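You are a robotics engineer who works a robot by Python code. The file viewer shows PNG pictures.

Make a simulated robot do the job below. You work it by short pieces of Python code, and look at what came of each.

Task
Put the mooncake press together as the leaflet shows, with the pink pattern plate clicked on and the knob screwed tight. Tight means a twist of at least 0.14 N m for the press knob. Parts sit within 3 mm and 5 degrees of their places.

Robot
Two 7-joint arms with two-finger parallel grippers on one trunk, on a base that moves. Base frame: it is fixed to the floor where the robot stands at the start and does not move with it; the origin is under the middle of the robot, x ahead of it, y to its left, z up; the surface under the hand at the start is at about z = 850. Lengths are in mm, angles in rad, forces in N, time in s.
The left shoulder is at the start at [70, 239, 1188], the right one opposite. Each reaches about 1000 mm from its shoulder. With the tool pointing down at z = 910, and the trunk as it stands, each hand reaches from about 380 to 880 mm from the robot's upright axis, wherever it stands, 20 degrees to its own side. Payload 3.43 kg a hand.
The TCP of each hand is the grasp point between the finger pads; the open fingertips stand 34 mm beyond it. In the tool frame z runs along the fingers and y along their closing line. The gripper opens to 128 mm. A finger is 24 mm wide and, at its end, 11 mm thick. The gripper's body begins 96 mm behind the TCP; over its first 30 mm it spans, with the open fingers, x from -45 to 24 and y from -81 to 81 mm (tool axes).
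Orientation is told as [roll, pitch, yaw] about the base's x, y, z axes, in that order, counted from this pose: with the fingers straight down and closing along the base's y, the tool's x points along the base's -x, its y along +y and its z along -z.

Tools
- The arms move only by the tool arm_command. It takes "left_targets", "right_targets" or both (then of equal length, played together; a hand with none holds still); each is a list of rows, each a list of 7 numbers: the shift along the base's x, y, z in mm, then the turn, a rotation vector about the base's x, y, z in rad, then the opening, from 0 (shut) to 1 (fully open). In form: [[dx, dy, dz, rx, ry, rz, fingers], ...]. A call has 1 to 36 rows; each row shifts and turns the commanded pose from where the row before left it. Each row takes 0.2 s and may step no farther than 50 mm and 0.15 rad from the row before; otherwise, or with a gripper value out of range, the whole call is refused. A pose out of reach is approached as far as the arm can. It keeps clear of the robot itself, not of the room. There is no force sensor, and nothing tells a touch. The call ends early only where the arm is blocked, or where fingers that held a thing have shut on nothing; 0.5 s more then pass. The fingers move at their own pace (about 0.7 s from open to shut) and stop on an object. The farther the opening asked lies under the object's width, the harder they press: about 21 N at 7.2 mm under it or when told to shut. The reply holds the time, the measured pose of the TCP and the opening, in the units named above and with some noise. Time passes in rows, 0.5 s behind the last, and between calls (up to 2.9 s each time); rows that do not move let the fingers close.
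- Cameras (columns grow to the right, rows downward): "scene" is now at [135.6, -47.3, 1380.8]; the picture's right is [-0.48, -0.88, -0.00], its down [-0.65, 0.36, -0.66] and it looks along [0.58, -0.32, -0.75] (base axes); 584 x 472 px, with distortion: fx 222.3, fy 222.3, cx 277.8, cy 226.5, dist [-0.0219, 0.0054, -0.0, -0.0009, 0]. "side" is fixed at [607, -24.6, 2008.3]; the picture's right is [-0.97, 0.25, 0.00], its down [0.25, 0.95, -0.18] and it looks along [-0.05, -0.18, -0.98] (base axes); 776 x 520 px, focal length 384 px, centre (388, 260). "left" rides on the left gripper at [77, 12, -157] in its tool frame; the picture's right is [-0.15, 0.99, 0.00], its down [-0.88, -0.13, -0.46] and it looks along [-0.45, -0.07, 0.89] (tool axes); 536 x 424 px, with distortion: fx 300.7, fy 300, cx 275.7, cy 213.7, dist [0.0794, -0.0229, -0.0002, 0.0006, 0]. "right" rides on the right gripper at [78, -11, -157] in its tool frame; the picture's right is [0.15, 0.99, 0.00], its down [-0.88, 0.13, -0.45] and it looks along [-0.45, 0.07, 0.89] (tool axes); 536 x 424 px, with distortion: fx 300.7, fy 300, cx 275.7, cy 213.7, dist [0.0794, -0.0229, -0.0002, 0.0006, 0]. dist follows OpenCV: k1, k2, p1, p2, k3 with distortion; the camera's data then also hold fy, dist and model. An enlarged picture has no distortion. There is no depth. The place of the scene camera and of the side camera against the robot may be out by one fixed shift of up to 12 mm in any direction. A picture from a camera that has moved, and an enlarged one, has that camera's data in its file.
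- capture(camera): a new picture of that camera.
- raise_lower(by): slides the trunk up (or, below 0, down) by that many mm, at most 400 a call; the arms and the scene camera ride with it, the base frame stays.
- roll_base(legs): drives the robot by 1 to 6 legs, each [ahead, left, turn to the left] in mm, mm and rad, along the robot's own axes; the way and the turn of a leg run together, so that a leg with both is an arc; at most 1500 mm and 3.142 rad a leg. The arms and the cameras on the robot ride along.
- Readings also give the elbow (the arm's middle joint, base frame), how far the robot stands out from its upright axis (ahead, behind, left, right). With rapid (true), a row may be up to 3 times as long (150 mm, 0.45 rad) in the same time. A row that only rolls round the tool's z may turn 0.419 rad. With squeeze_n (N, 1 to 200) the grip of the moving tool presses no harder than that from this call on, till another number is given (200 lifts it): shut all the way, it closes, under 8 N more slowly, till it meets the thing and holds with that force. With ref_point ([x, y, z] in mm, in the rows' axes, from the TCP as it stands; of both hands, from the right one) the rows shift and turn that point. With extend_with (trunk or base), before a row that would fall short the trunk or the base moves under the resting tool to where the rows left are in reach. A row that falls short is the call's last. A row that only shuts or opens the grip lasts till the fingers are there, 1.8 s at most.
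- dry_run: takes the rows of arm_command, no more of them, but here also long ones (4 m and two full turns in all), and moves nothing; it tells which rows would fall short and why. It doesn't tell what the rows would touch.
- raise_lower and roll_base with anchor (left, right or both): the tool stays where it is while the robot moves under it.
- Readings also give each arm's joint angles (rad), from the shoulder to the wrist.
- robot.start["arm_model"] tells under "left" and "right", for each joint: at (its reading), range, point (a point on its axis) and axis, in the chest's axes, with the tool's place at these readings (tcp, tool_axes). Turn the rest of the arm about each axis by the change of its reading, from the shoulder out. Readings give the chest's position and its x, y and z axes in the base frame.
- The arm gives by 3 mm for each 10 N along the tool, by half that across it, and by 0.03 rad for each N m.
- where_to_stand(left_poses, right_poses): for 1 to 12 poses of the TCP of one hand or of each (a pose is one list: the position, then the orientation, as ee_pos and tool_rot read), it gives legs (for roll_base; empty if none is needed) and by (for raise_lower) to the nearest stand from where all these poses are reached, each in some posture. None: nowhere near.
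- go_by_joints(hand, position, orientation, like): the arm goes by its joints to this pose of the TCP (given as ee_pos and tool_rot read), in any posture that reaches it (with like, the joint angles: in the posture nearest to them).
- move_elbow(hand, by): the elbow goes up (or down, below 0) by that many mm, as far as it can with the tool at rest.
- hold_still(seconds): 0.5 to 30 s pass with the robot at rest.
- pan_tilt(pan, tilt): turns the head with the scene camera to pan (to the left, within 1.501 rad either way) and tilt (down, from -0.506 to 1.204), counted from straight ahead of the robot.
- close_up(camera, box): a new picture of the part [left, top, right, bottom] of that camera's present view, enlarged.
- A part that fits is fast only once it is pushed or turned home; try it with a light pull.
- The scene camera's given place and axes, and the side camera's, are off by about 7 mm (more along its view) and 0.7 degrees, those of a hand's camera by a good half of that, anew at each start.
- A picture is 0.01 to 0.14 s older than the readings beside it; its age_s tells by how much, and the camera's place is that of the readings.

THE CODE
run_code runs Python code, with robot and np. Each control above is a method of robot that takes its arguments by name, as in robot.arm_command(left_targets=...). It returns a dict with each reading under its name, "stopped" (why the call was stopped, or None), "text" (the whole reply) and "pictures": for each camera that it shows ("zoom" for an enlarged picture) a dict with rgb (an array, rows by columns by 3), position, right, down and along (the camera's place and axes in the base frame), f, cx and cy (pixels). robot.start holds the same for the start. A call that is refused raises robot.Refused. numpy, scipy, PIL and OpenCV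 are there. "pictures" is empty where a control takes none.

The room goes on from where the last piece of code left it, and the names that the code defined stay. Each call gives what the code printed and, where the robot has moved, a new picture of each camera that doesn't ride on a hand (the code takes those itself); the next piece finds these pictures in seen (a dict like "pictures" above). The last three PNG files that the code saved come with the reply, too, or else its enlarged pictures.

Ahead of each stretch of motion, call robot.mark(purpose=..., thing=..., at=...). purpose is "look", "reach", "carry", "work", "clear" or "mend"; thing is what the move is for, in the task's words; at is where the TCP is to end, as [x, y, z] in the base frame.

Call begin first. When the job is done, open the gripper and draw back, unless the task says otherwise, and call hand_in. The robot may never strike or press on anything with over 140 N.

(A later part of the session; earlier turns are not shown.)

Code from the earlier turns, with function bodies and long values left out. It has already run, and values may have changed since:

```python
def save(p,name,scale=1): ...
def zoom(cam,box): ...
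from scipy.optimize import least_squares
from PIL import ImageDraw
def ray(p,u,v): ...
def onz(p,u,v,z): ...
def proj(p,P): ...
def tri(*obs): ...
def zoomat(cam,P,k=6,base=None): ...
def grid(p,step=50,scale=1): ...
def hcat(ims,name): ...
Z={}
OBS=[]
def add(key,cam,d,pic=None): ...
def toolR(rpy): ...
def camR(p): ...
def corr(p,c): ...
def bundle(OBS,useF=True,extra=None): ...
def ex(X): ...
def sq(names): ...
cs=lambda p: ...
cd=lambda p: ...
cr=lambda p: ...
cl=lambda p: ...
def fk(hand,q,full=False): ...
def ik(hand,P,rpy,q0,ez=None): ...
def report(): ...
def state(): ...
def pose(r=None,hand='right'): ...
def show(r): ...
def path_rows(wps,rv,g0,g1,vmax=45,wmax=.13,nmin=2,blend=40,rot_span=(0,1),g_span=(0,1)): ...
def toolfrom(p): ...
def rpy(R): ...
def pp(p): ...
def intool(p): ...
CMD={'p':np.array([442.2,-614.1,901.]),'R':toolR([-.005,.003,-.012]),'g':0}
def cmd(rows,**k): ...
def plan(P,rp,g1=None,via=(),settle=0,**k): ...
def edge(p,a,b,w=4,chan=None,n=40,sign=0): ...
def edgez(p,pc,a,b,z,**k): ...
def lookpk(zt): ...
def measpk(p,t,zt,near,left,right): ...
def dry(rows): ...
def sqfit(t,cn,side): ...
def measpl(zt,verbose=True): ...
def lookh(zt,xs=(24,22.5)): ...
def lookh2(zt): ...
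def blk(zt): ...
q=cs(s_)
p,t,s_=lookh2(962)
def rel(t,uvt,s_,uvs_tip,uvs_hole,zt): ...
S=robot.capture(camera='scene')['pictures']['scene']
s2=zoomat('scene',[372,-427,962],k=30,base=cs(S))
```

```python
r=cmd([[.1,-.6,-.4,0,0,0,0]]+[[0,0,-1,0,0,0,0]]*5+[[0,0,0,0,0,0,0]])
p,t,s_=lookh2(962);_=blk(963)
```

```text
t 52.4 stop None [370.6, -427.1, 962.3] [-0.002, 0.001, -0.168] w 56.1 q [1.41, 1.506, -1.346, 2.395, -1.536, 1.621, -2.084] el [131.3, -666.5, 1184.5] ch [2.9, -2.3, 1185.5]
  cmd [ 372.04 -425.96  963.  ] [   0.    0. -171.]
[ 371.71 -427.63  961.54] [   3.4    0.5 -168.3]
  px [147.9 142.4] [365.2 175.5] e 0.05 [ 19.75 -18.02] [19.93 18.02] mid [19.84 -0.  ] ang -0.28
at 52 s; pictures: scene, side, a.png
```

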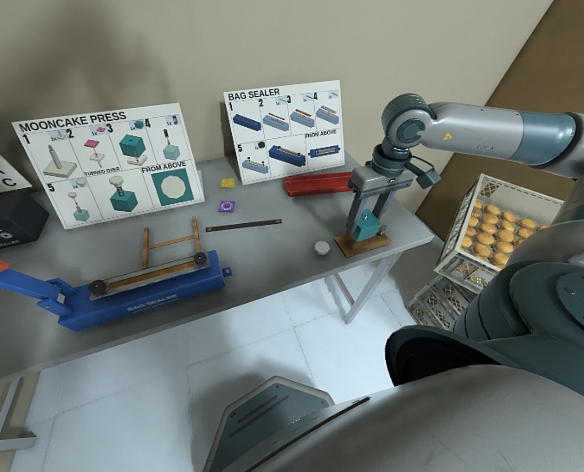

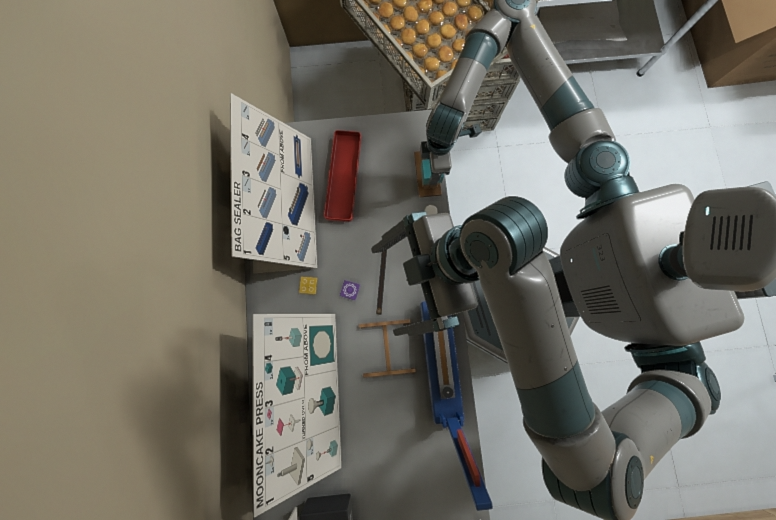

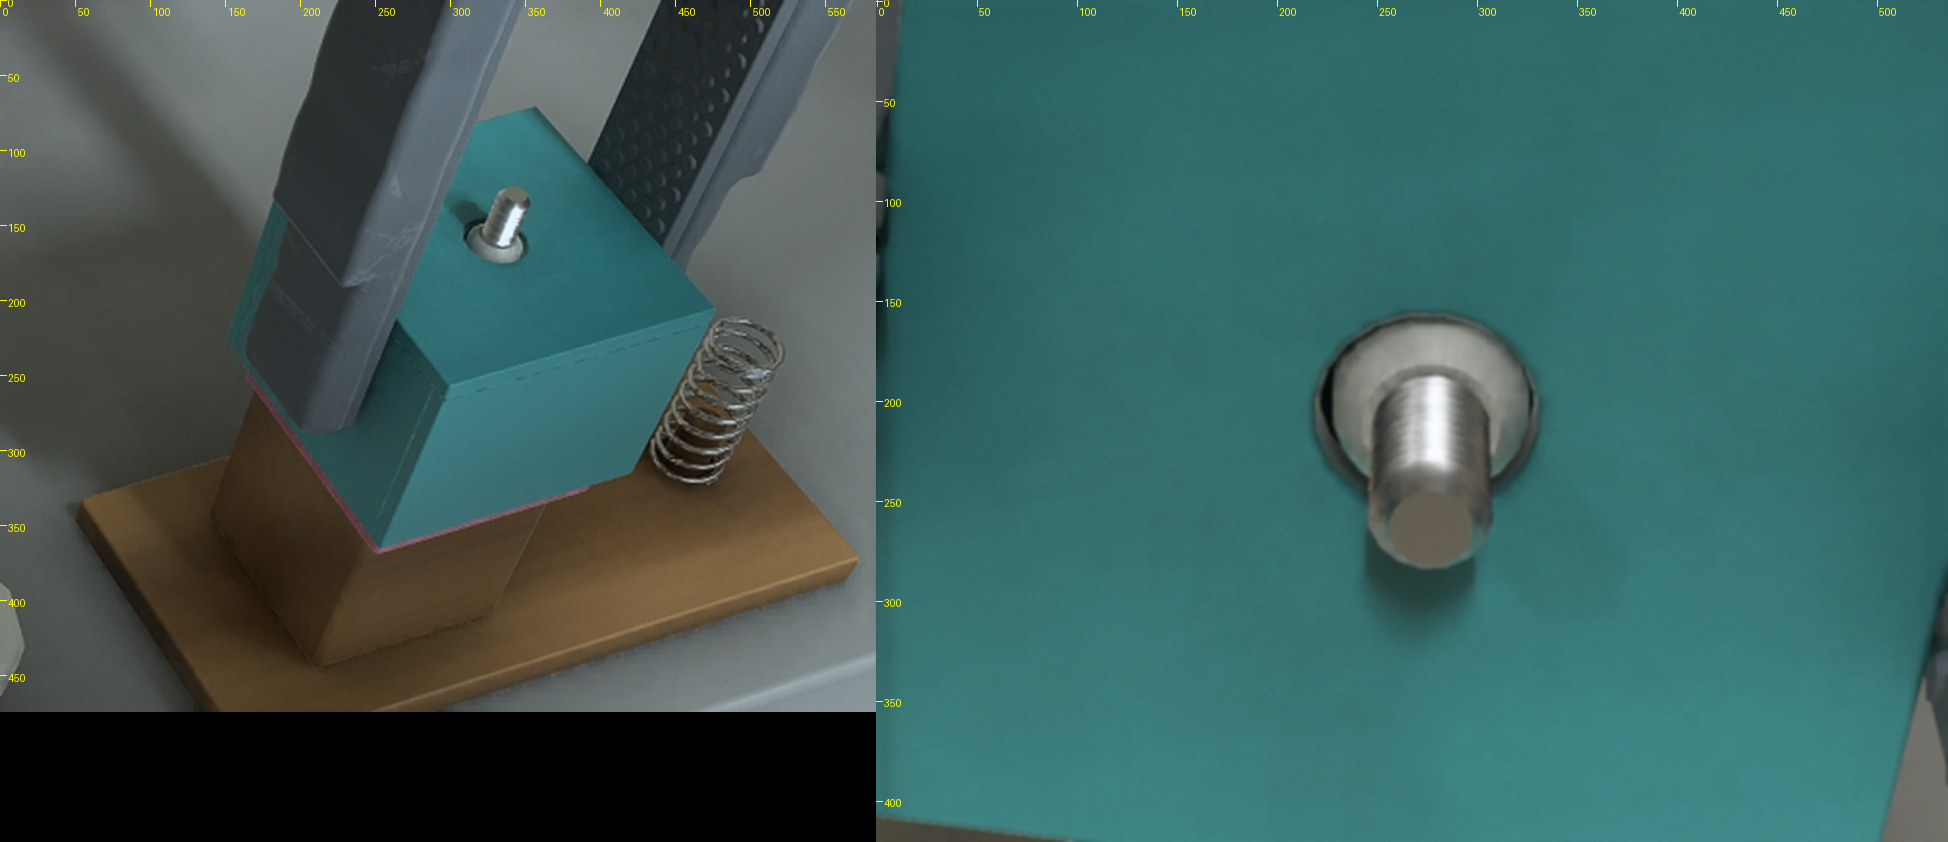

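```python
r=cmd(plan([372.8,-426.2,925],CMD['R'],vmax=7)+[[0,0,-1.2,0,0,0,0]]*4+[[0,0,0,0,0,0,0]])
p=zoom('right',[185,140,365,282]);print(*pp(p));t=intool(p)
S=robot.capture(camera='scene')['pictures']['scene']
s_=zoomat('scene',[372,-435,910],k=8,base=cs(S))
hcat([grid(s_,scale=1.5),grid(p,scale=2)],'a.png')
R6=robot.capture(camera='right')['pictures']['right']
Z['sp3','right']=zoomat('right',[358,-510,875],k=5,base=cr(R6));Z['kn3','right']=zoomat('right',[396,-329,865],k=4,base=cr(R6))
hcat([grid(Z['sp3','right'],scale=1.5),grid(Z['kn3','right'],scale=1.5)],'b.png')
```

```text
t 55.0 stop None [371.0, -428.2, 923.7] [0.002, -0.004, -0.169] w 56.1 q [1.325, 1.504, -1.396, 2.391, -1.639, 1.531, -2.087] el [132.9, -664.8, 1174.7] ch [2.5, -1.8, 1185.7]
  cmd [ 372.8 -426.2  920.2] [   0.    0. -171.]
[ 372.07 -426.27  922.13] [   4.    -1.8 -169.1]
at 55 s; pictures: scene, side, a.png, b.png
```

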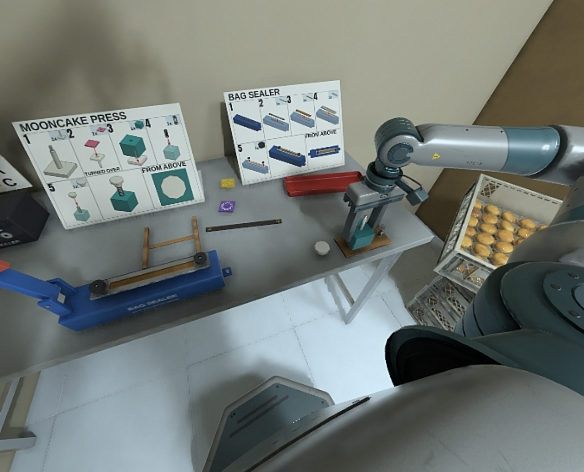

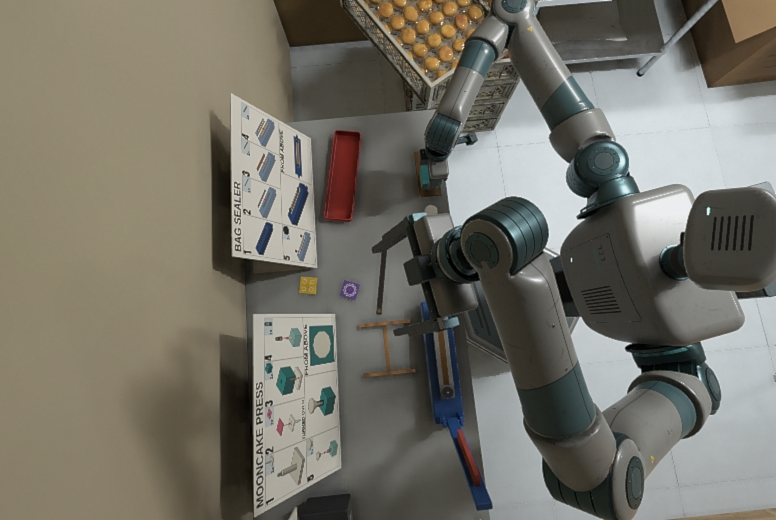

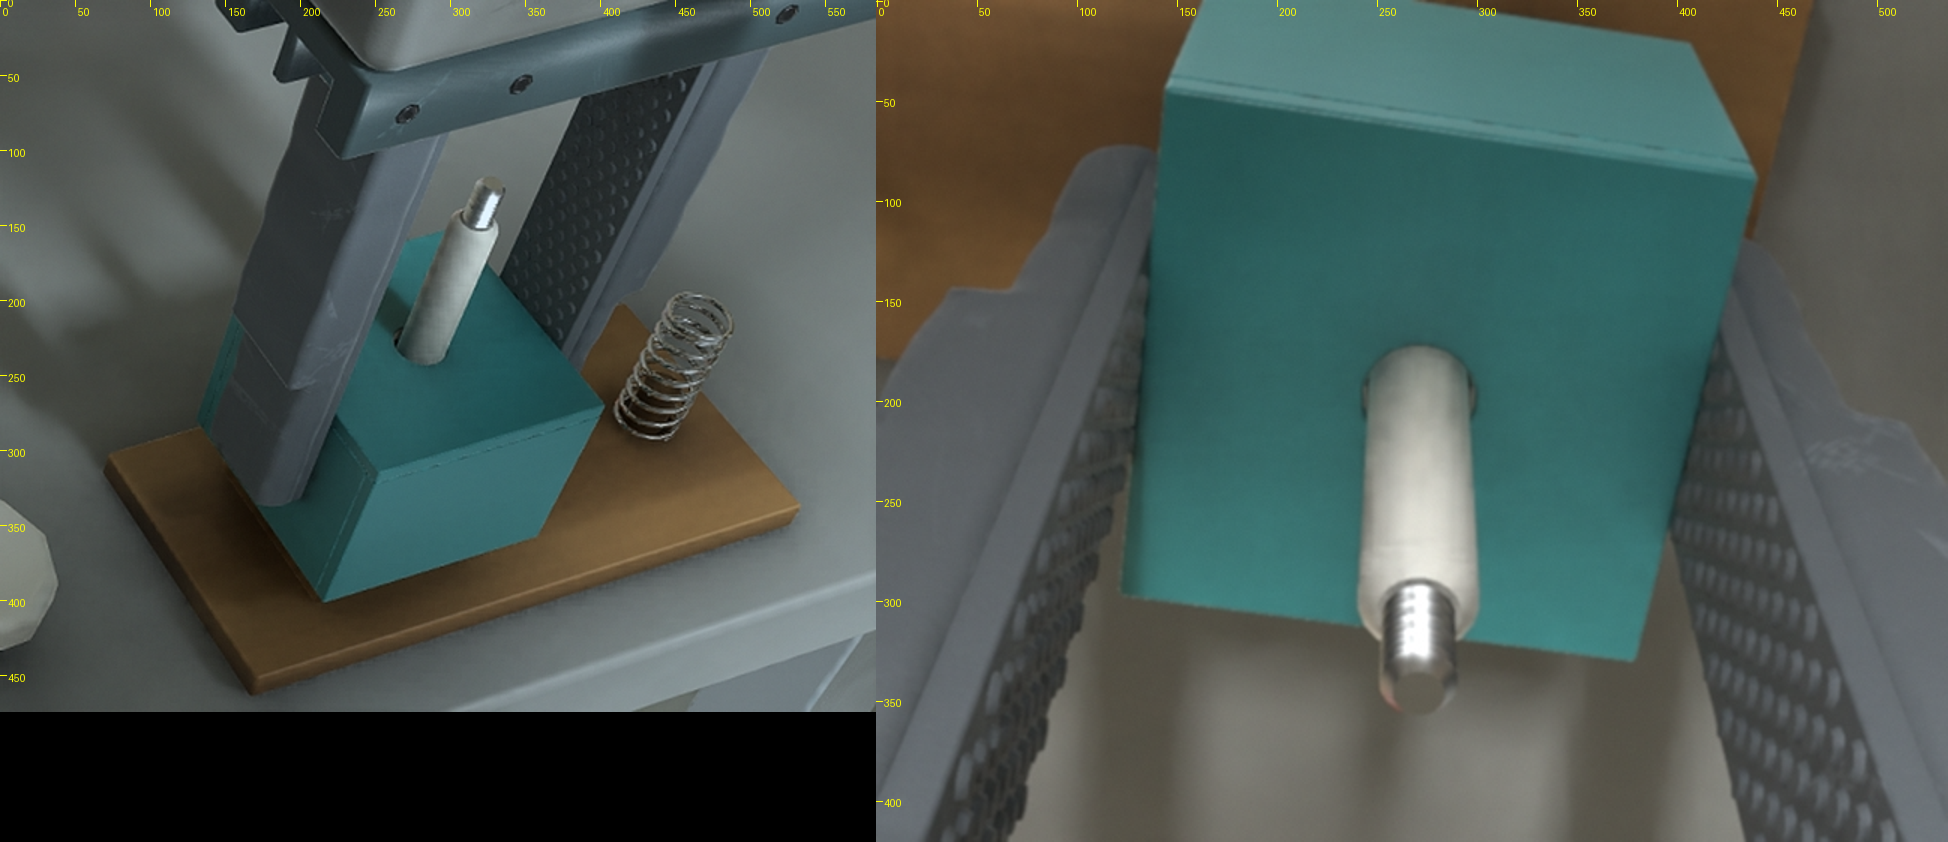

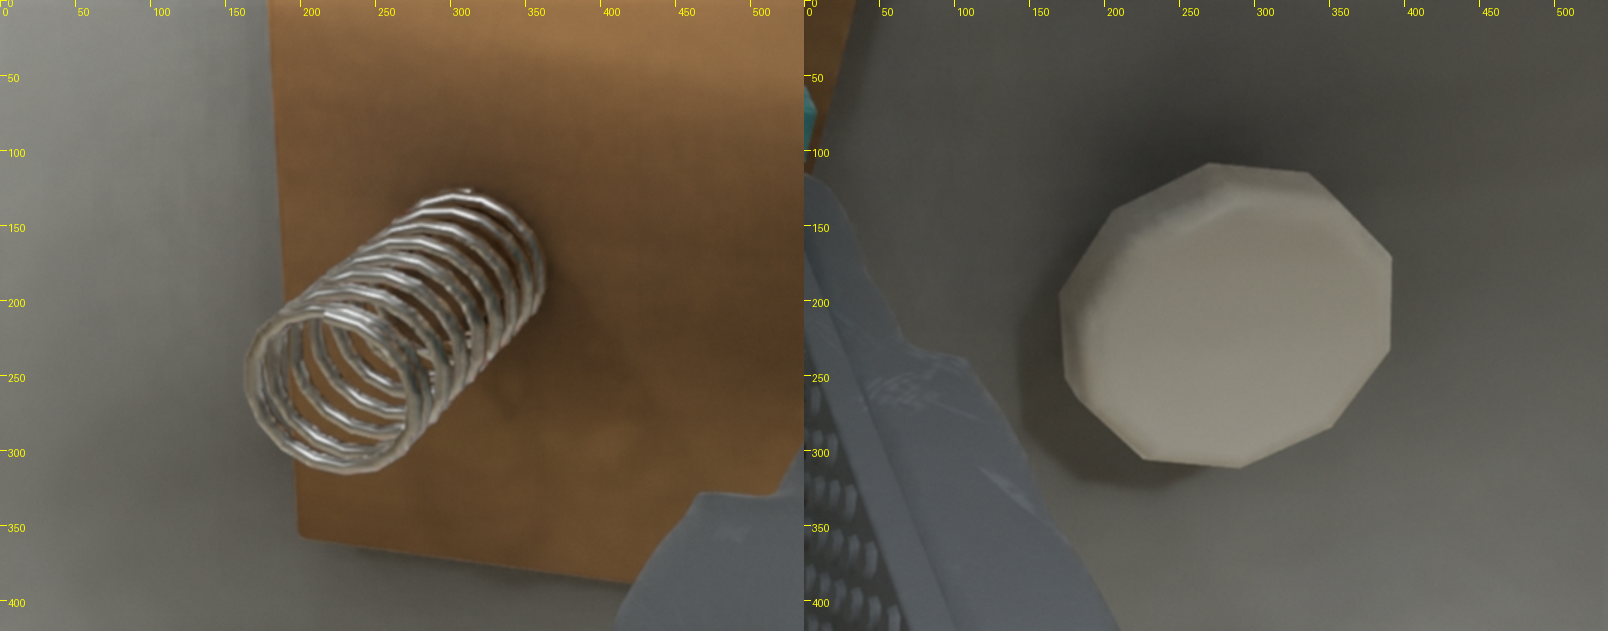

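```python
ob=[(cr(o[1]),o[3],o[4]) for o in OBS if o[2]=='spT' and o[0]=='right']+[(cr(Z['sp3','right']),221.5,260.5),(cr(Z['sp2','right']),231.5,246)]
SP,e=tri(*ob);print(SP,e)
q=cr(Z['sp3','right']);print(np.linalg.norm(onz(q,162,250,SP[2])-onz(q,281,271,SP[2])),onz(q,310,178,854.5))
robot.mark(purpose='clear',thing='housing',at=[372.8,-426.2,1018])
r=cmd([[0,0,2.5,0,0,0,0],[0,0,0,0,0,0,.58]])
rows=plan([SP[0],SP[1],906],[0,0,-.168],g1=.3,via=[[372.8,-426.2,1022],[SP[0],SP[1],1022]],vmax=32,blend=24,g_span=(.52,.8),settle=2)
if dry(rows):
    robot.mark(purpose='reach',thing='spring',at=[float(SP[0]),float(SP[1]),906])
    r=cmd(rows)
    BOXS=[215,140,335,235]
    p=Z['sp4','right']=zoom('right',BOXS);print(*pp(p));t=intool(p)
    S=robot.capture(camera='scene')['pictures']['scene']
    s_=zoomat('scene',[365,-465,910],k=7,base=cs(S))
    hcat([grid(s_,scale=1.5),grid(p,scale=2)],'a.png')
```

```text
[ 358.43 -509.93  893.44] [0.3, 0.4, 0.6, 0.2]
15.315082879207795 [ 359.62 -510.75  854.5 ]
t 55.9 stop None [372.3, -425.7, 921.8] [0.002, -0.002, -0.169] w 74.2 q [1.321, 1.506, -1.398, 2.391, -1.642, 1.527, -2.087] el [132.9, -664.8, 1174.7] ch [2.8, -2.2, 1185.4]
  cmd [ 372.8 -426.2  922.7] [   0.    0. -171.]
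16 every row is in reach
t 59.1 stop None [357.6, -510.3, 904.7] [-0.001, 0.002, -0.169] w 38.4 q [1.356, 1.669, -1.508, 2.264, -1.653, 1.442, -2.374] el [60.2, -667.0, 1193.2] ch [3.0, -2.8, 1186.8]
  cmd [ 358.43 -509.93  906.  ] [   0.    0. -168.]
[ 357.34 -510.13  906.61] [   2.9    2.1 -167.8]
at 59 s; pictures: scene, side, a.png
```

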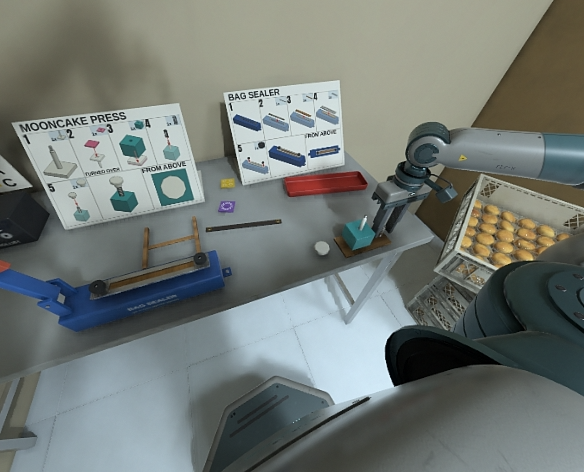

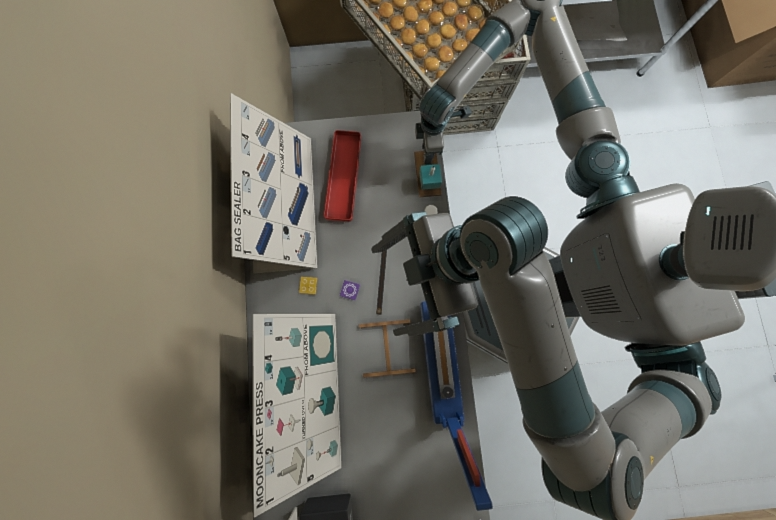

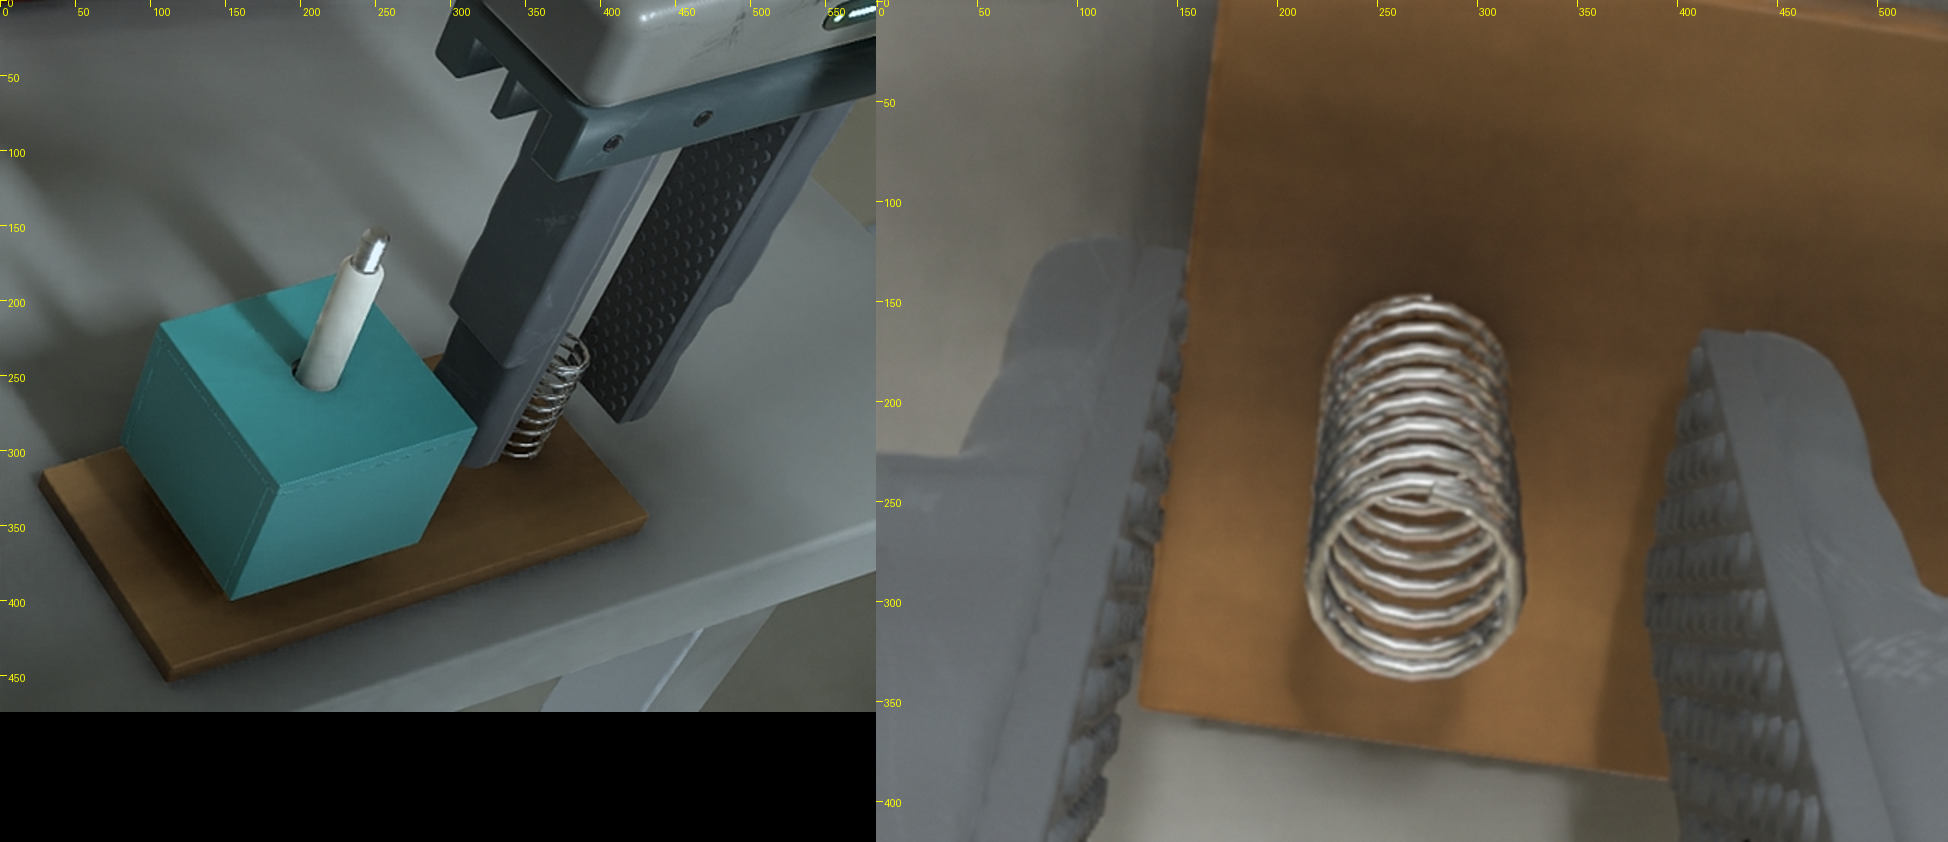

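```python
print(onz(t,269,290,12.2),onz(t,214,290,12.2),onz(t,324,290,12.2),onz(t,271,147,51.5))
r=cmd([[0,0,0,0,0,0,0]],squeeze_n=8)
p=Z['sp5','right']=zoom('right',BOXS);print(*pp(p));t=intool(p)
R7=robot.capture(camera='right')['pictures']['right']
Z['rod1','right']=zoomat('right',[372,-427,945],k=3,base=cr(R7))
hcat([grid(Z['rod1','right'],scale=1.5),grid(p,scale=2)],'a.png')
```

```text
[-2.34 -0.21 12.2 ] [-3.54 -7.89 12.2 ] [-1.13  7.46 12.2 ] [ 4.9  -1.22 51.5 ]
t 60.9 stop None [357.8, -509.9, 904.9] [0.001, 0.0, -0.169] w 15.7 q [1.354, 1.67, -1.506, 2.265, -1.653, 1.44, -2.374] el [60.2, -667.0, 1193.2] ch [3.1, -2.8, 1186.8]
  cmd [ 358.43 -509.93  906.  ] [   0.    0. -168.]
[ 358.19 -510.38  905.79] [   5.6    1.6 -168.6]
at 61 s; pictures: scene, side, a.png
```

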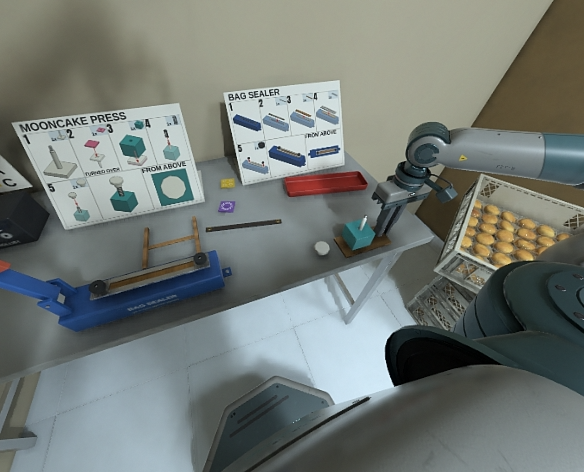

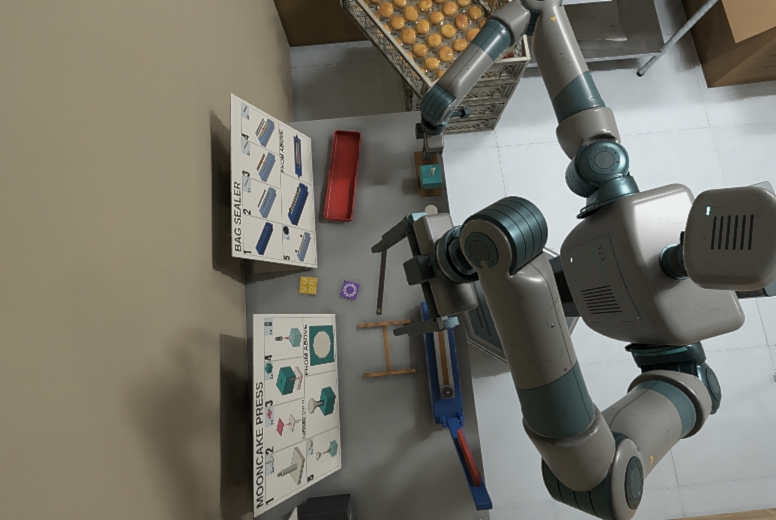

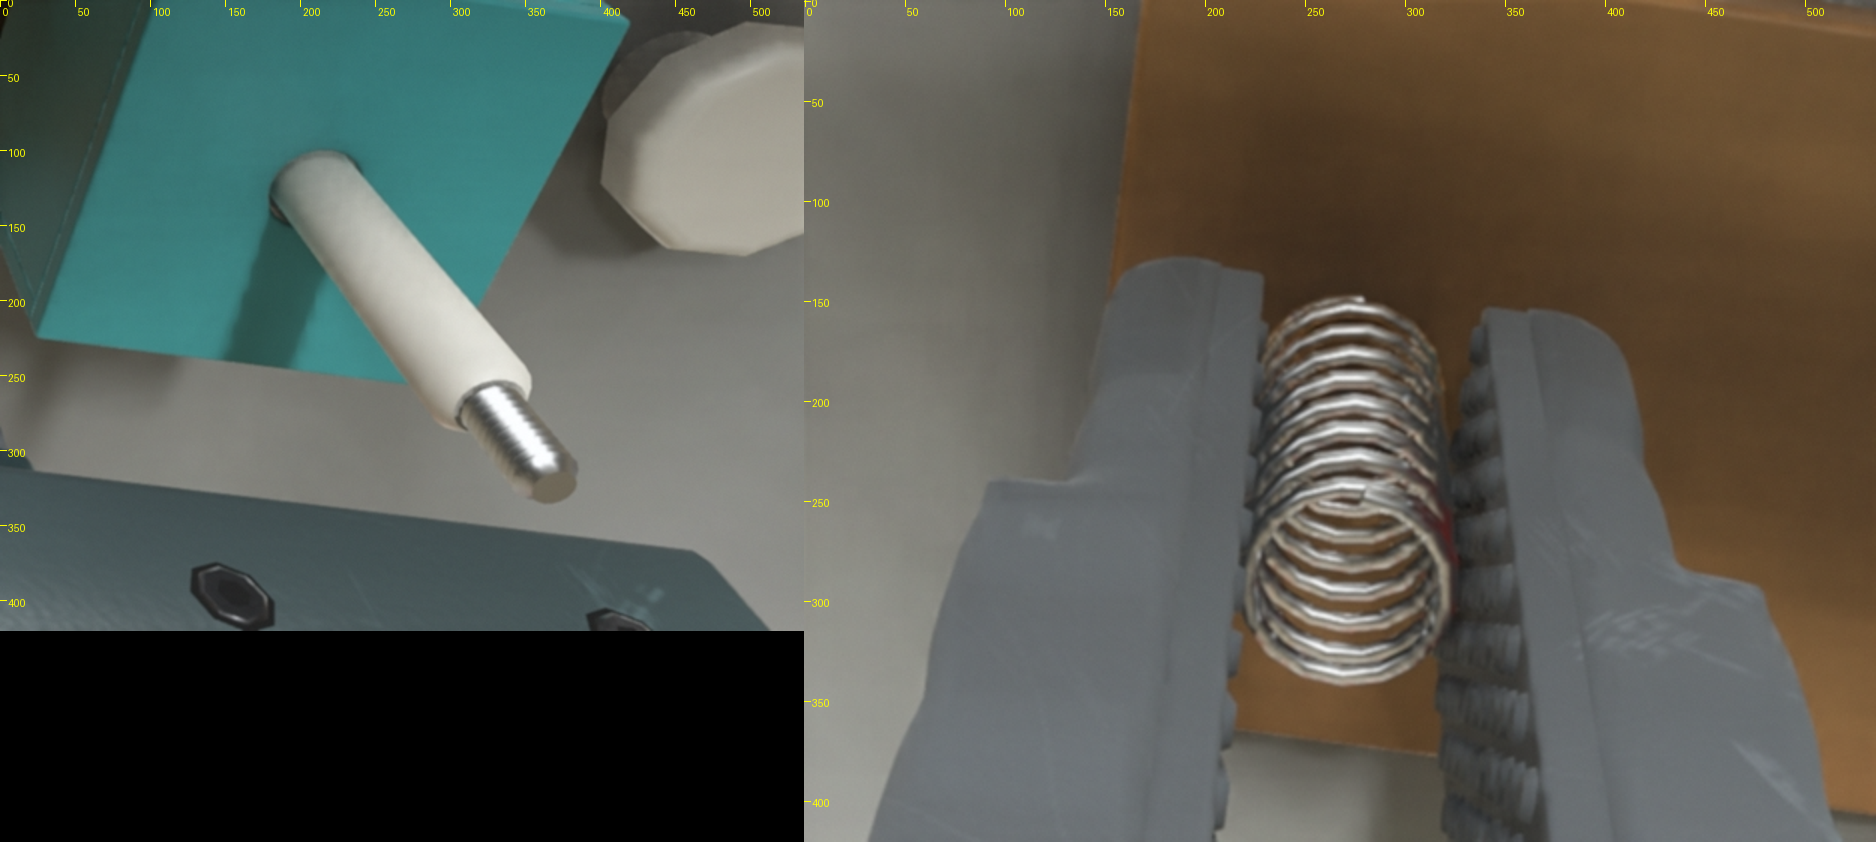

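```python
print(onz(t,272,291.5,12),onz(t,274,148,51.5))
q=cr(Z['rod1','right']);print([onz(q,367,322.5,z) for z in(967.3,968.3,969.3)],onz(q,211,127,916))
ROD=np.array([372.2,-426.8,968.3])
rows=plan([369.5,-426.5,1026],[0,0,-.168],via=[[SP[0],SP[1],1040],[367.5,-438,1040]],vmax=28,blend=30,settle=4)
if dry(rows):
    robot.mark(purpose='carry',thing='spring onto the plunger rod',at=[369.5,-426.5,969])
    r=cmd(rows)
def looks(zt):
    p=zoom('right',[225,140,325,219]);print(*pp(p));t=intool(p)
    S=robot.capture(camera='scene')['pictures']['scene']
    s_=zoomat('scene',[372,-427,zt],k=14,base=cs(S))
    hcat([grid(s_,scale=1.5),grid(p,scale=2)],'a.png');return p,t,s_
p,t,s_=looks(970)
```

```text
[-2.41  0.23 12.  ] [ 4.8 -0.7 51.5]
[array([ 374.84, -426.22,  967.3 ]), array([ 373.85, -427.09,  968.3 ]), array([ 372.85, -427.96,  969.3 ])] [ 374.66 -426.34  916.  ]
16 every row is in reach
t 64.2 stop None [370.0, -426.2, 1026.5] [0.001, 0.0, -0.169] w 15.7 q [1.475, 1.485, -1.196, 2.374, -1.375, 1.768, -2.068] el [138.4, -665.2, 1193.8] ch [3.3, -2.6, 1186.8]
  cmd [ 369.5 -426.5 1026. ] [   0.    0. -168.]
[ 368.74 -426.94 1024.21] [   3.8    1.  -169.3]
at 64 s; pictures: scene, side, a.png
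```

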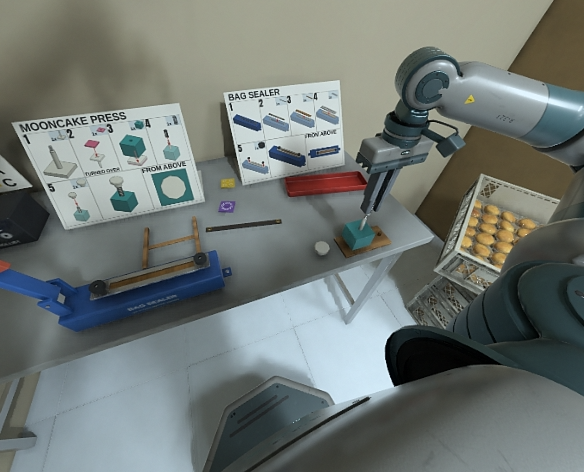

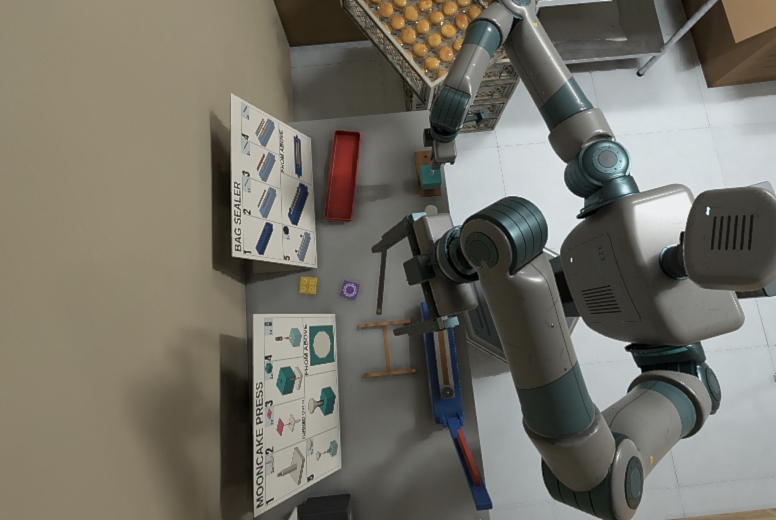

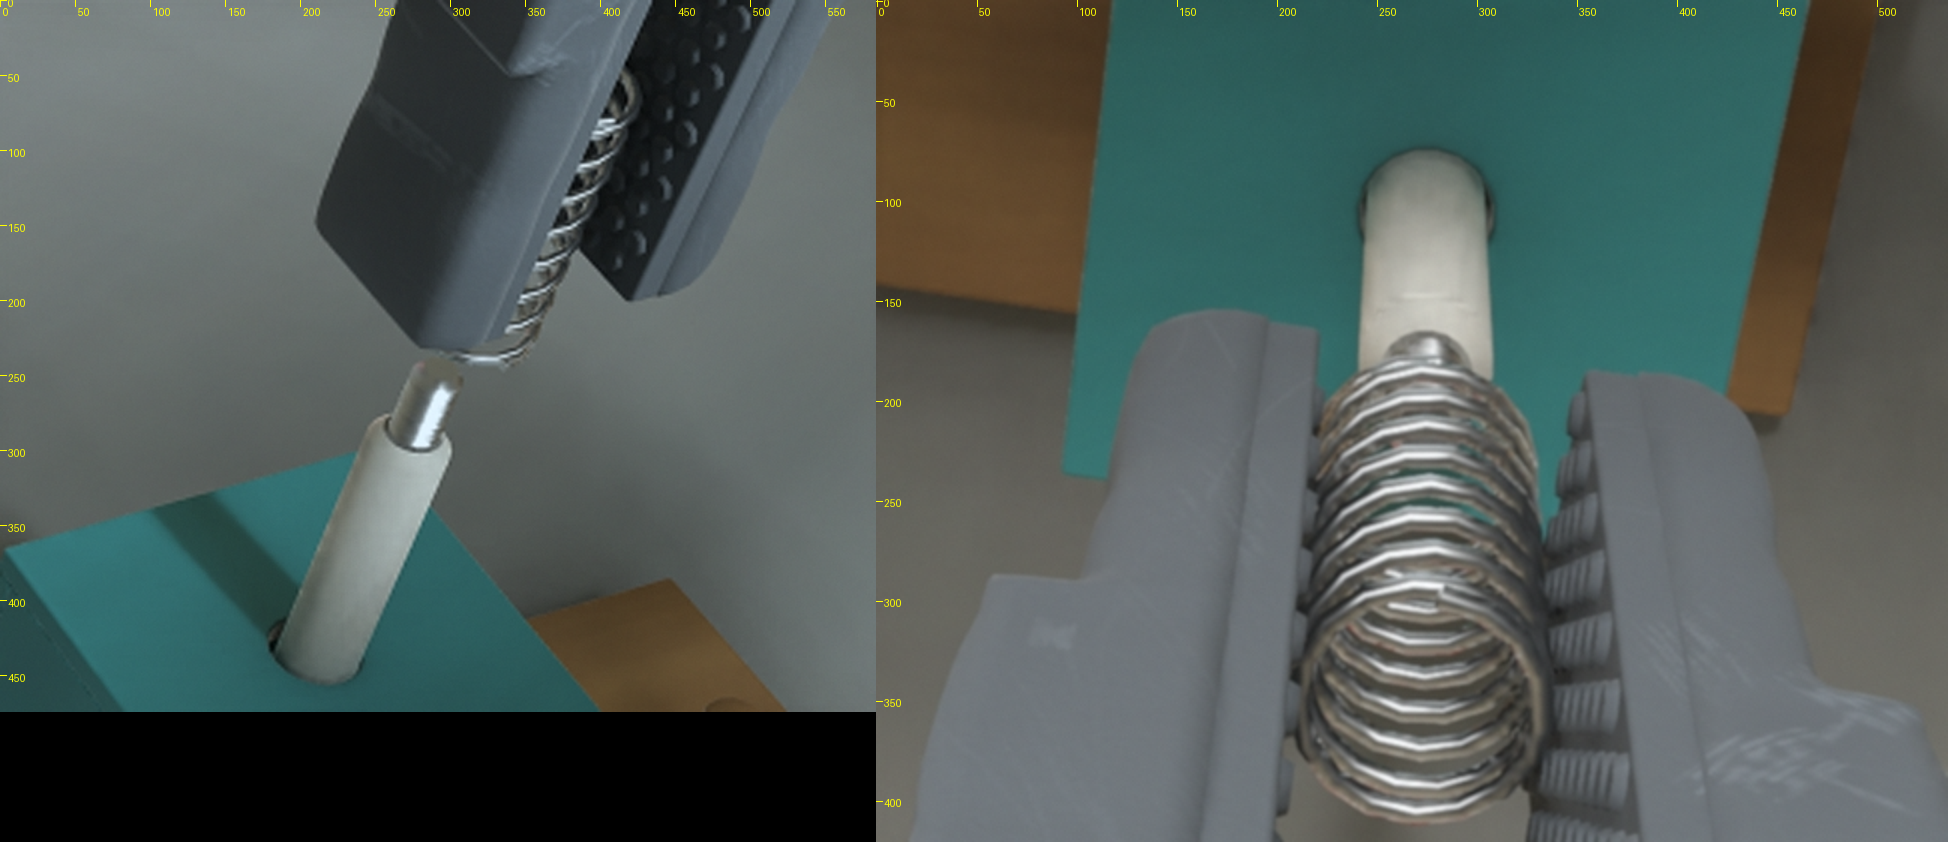

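```python
print('hole',onz(t,274.5,105,109.5),'rod near',onz(t,274,74.5,109.5),'stud near',onz(t,273,165,67),'rod sides',onz(t,241,180,68),onz(t,308,182,68))
print('spring bottom near',onz(t,274,178,51.5),'top',onz(t,272.5,350,12))
print('housing far corner',onz(t,93,236,109.5));edgez(p,t,(116,10),(96,210),109.5,chan=(-1,0,1));edgez(p,t,(463,10),(428,180),109.5,chan=(-1,0,1))
q=cs(s_);print(onz(q,292,250,968.5),onz(q,211,433,916))
# draw the rod's axis and a ring of the spring's size on it
a=onz(q,292,250,968.5);im=grid(s_,scale=2);d=ImageDraw.Draw(im)
for z in (974,990,1013):
    pts=proj(q,[[a[0]+7.65*np.cos(k),a[1]+7.65*np.sin(k),z] for k in np.linspace(0,2*np.pi,40)]);d.line([tuple((x+.5)*2) for x in pts],fill=(255,0,0))
im.save('a.png')
```

```text
hole [ -2.59   0.2  109.5 ] rod near [  2.66  -0.71 109.5 ] stud near [ 1.3  -0.52 67.  ] rod sides [-2.07 -4.79 68.  ] [-0.85  5.06 68.  ]
spring bottom near [ 4.79 -0.87 51.5 ] top [-2.31  0.18 12.  ]
housing far corner [-31.35 -28.06 109.5 ]
  px [116.9  10.1] [ 95.  209.9] e 0.07 [  9.45 -28.28] [-26.37 -28.23] mid [ -8.46 -28.25] ang -0.09
  px [464.1  10.2] [428.1 180. ] e 0.04 [18.36 28.92] [-11.8   28.86] mid [ 3.28 28.89] ang 0.10
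[ 370.8  -426.86  968.5 ] [ 372.21 -428.42  916.  ]
at 64 s; pictures: a.png
```

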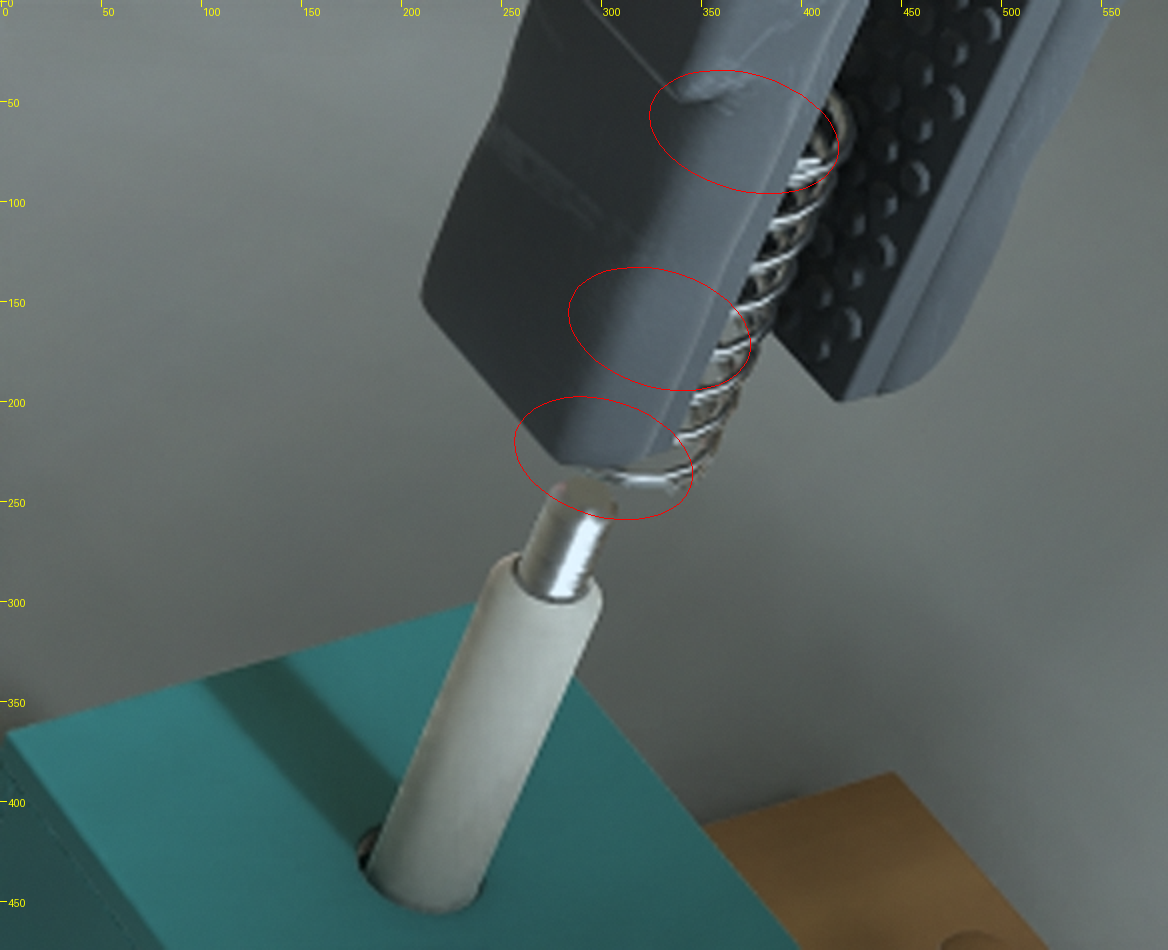

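```python
r=cmd([[.6,0,-2,0,0,0,0]]+[[0,0,-3.5,0,0,0,0]]*4+[[0,0,-1.6,0,0,0,0]]*5)
p,t,s_=looks(965)
```

```text
t 66.8 stop None [369.7, -427.8, 1000.6] [0.001, 0.0, -0.169] w 15.7 q [1.421, 1.497, -1.227, 2.384, -1.438, 1.712, -2.08] el [133.8, -665.7, 1186.9] ch [3.3, -2.6, 1186.8]
  cmd [ 370.1 -426.5 1002. ] [   0.    0. -168.]
[ 371.16 -428.15 1001.62] [   4.4    0.9 -166.8]
at 67 s; pictures: scene, side, a.png
```

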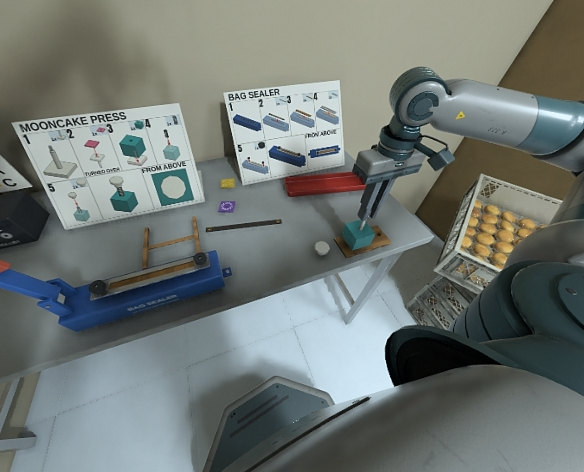

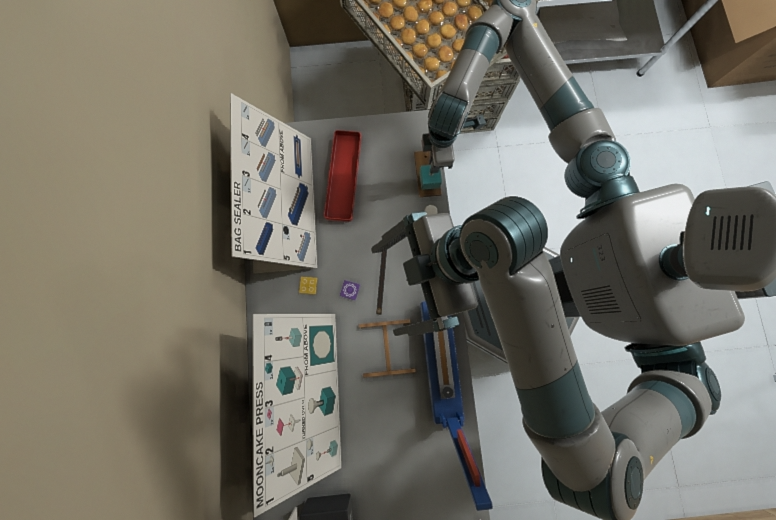

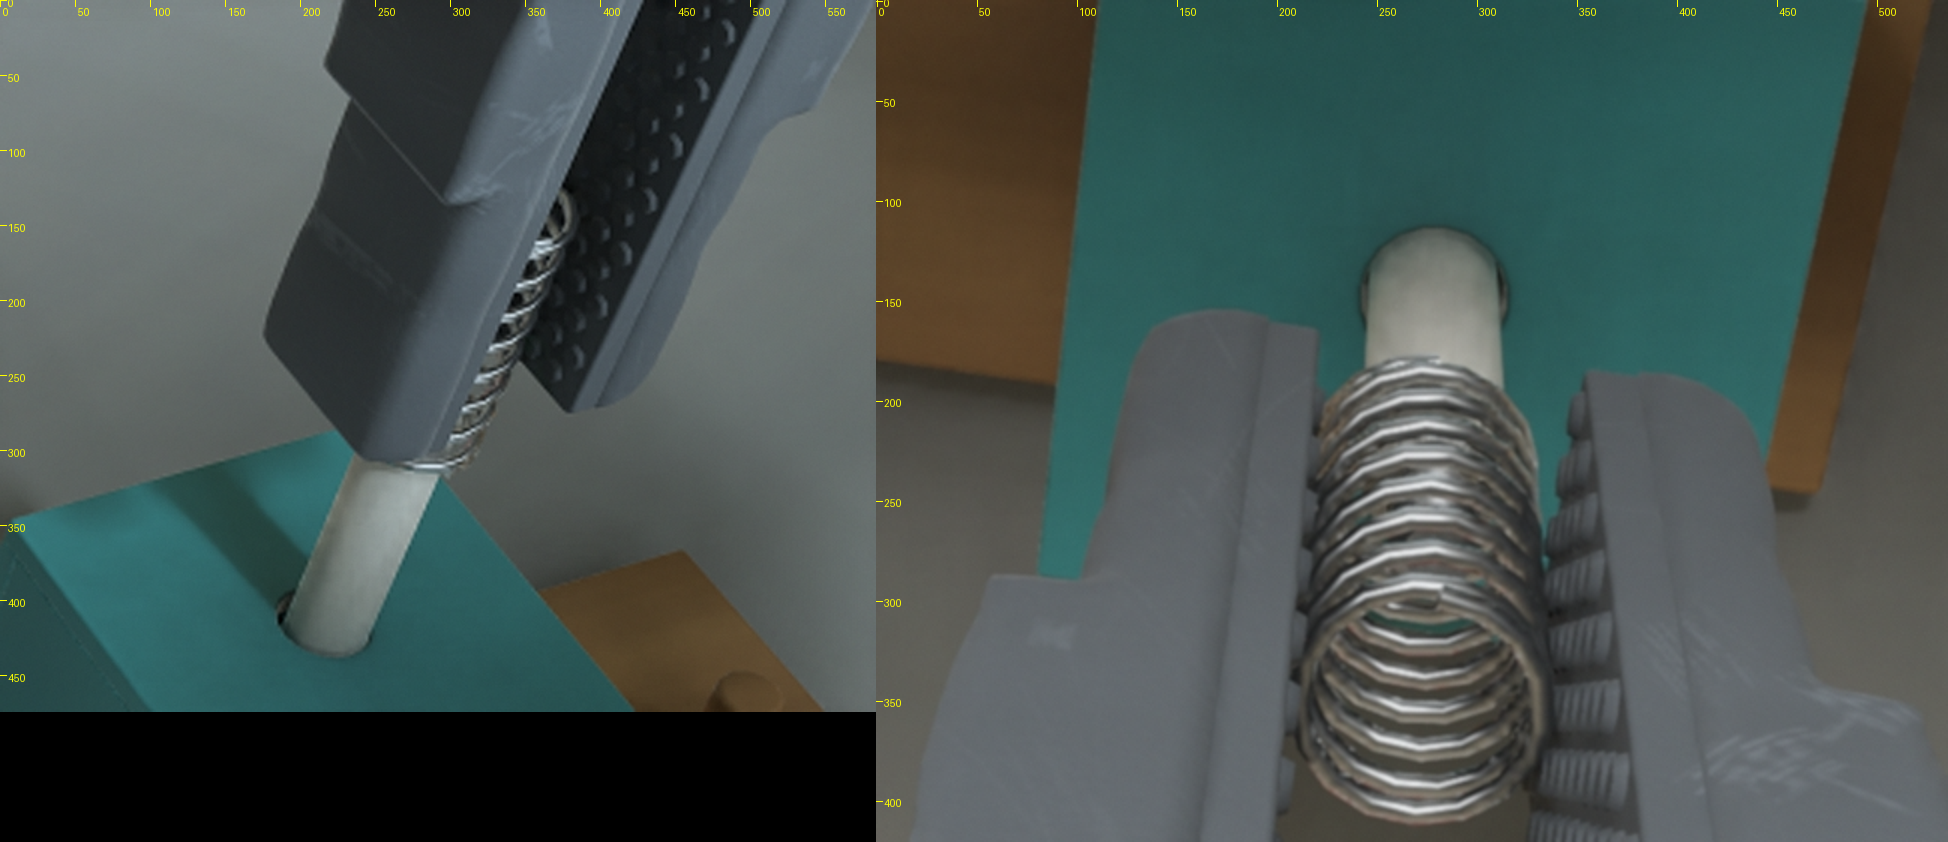

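```python
r=cmd(plan([370.1,-426.0,968],CMD['R'],vmax=9,settle=1))
p,t,s_=looks(940)
robot.mark(purpose='clear',thing='spring',at=[370,-426,1015])
r=cmd([[0,0,0,0,0,0,.35]])
p=Z['sp6','right']=zoom('right',[205,130,345,241]);print(*pp(p));t=intool(p)
grid(p,scale=2).save('b.png')
R8=robot.capture(camera='right')['pictures']['right']
Z['kn4','right']=zoomat('right',[396,-329,865],k=5,base=cr(R8))
S=robot.capture(camera='scene')['pictures']['scene']
Z['kn4','scene']=zoomat('scene',[396,-329,865],k=16,base=cs(S))
hcat([grid(Z['kn4','right'],scale=1.5),grid(Z['kn4','scene'],scale=1.5)],'c.png')
def deca(q,pts,z):
    P=np.array([onz(q,*uv,z) for uv in pts])[:,:2];c=P.mean(0);v=P-c
    return c,np.linalg.norm(v,axis=1).mean(),np.degrees(np.angle(np.mean(np.exp(10j*np.arctan2(v[:,1],v[:,0]))))/10)
k0=[(288,97),(373,123),(420,196),(413,281),(358,351),(279,379),(199,357),(148,284),(153,199),(205,127)]
k2=[(265,106),(331,113),(384,166),(386,229),(349,284),(290,313),(226,307),(175,255),(170,195),(203,138)]
k3=[(269,109),(336,115),(391,171),(391,232),(351,285),(291,312),(226,306),(175,254),(170,197),(206,140)]
ks=[(381,146),(431,154),(467,188),(476,238),(451,289),(405,311),(355,303),(318,268),(310,219),(335,169)]
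for z in (864,868):
    print(deca(cr(Z['knob','right']),k0,z),deca(cr(Z['kn2','right']),k2,z),deca(cr(Z['kn3','right']),k3,z),deca(cd(Z['knob','side']),ks,z),sep='\n')
```

```text
t 68.3 stop None [367.9, -426.3, 968.0] [0.001, 0.0, -0.169] w 15.7 q [1.351, 1.51, -1.269, 2.403, -1.522, 1.634, -2.08] el [128.9, -665.6, 1183.4] ch [3.3, -2.6, 1186.8]
  cmd [ 370.1 -426.   968. ] [   0.    0. -168.]
[ 367.77 -426.04  967.67] [   7.     0.7 -168. ]
t 68.8 stop None [367.6, -425.9, 967.8] [0.003, 0.002, -0.167] w 44.5 q [1.349, 1.508, -1.269, 2.402, -1.522, 1.634, -2.082] el [127.0, -666.3, 1186.1] ch [3.3, -2.6, 1186.8]
  cmd [ 370.1 -426.   968. ] [   0.    0. -168.]
[ 368.29 -426.38  967.03] [   5.     2.2 -166.4]
(array([ 396.09, -327.99]), np.float64(21.908697759651808), np.float64(11.380889182058267))
(array([ 397.41, -326.39]), np.float64(22.509855675084232), np.float64(11.054418388243425))
(array([ 397.62, -326.98]), np.float64(22.838385547494926), np.float64(11.22644113086559))
(array([ 395.23, -329.66]), np.float64(21.81246849768354), np.float64(11.804692776880819))
(array([ 395.48, -329.1 ]), np.float64(21.729559137759306), np.float64(11.380889182058247))
(array([ 395.92, -327.77]), np.float64(22.19536495984353), np.float64(11.054418388243409))
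(array([ 395.67, -328.8 ]), np.float64(22.41505731776209), np.float64(11.226441130865611))
(array([ 395.98, -328.59]), np.float64(21.735104681243662), np.float64(11.804692776880785))
at 69 s; pictures: scene, side, a.png, b.png, c.png
```

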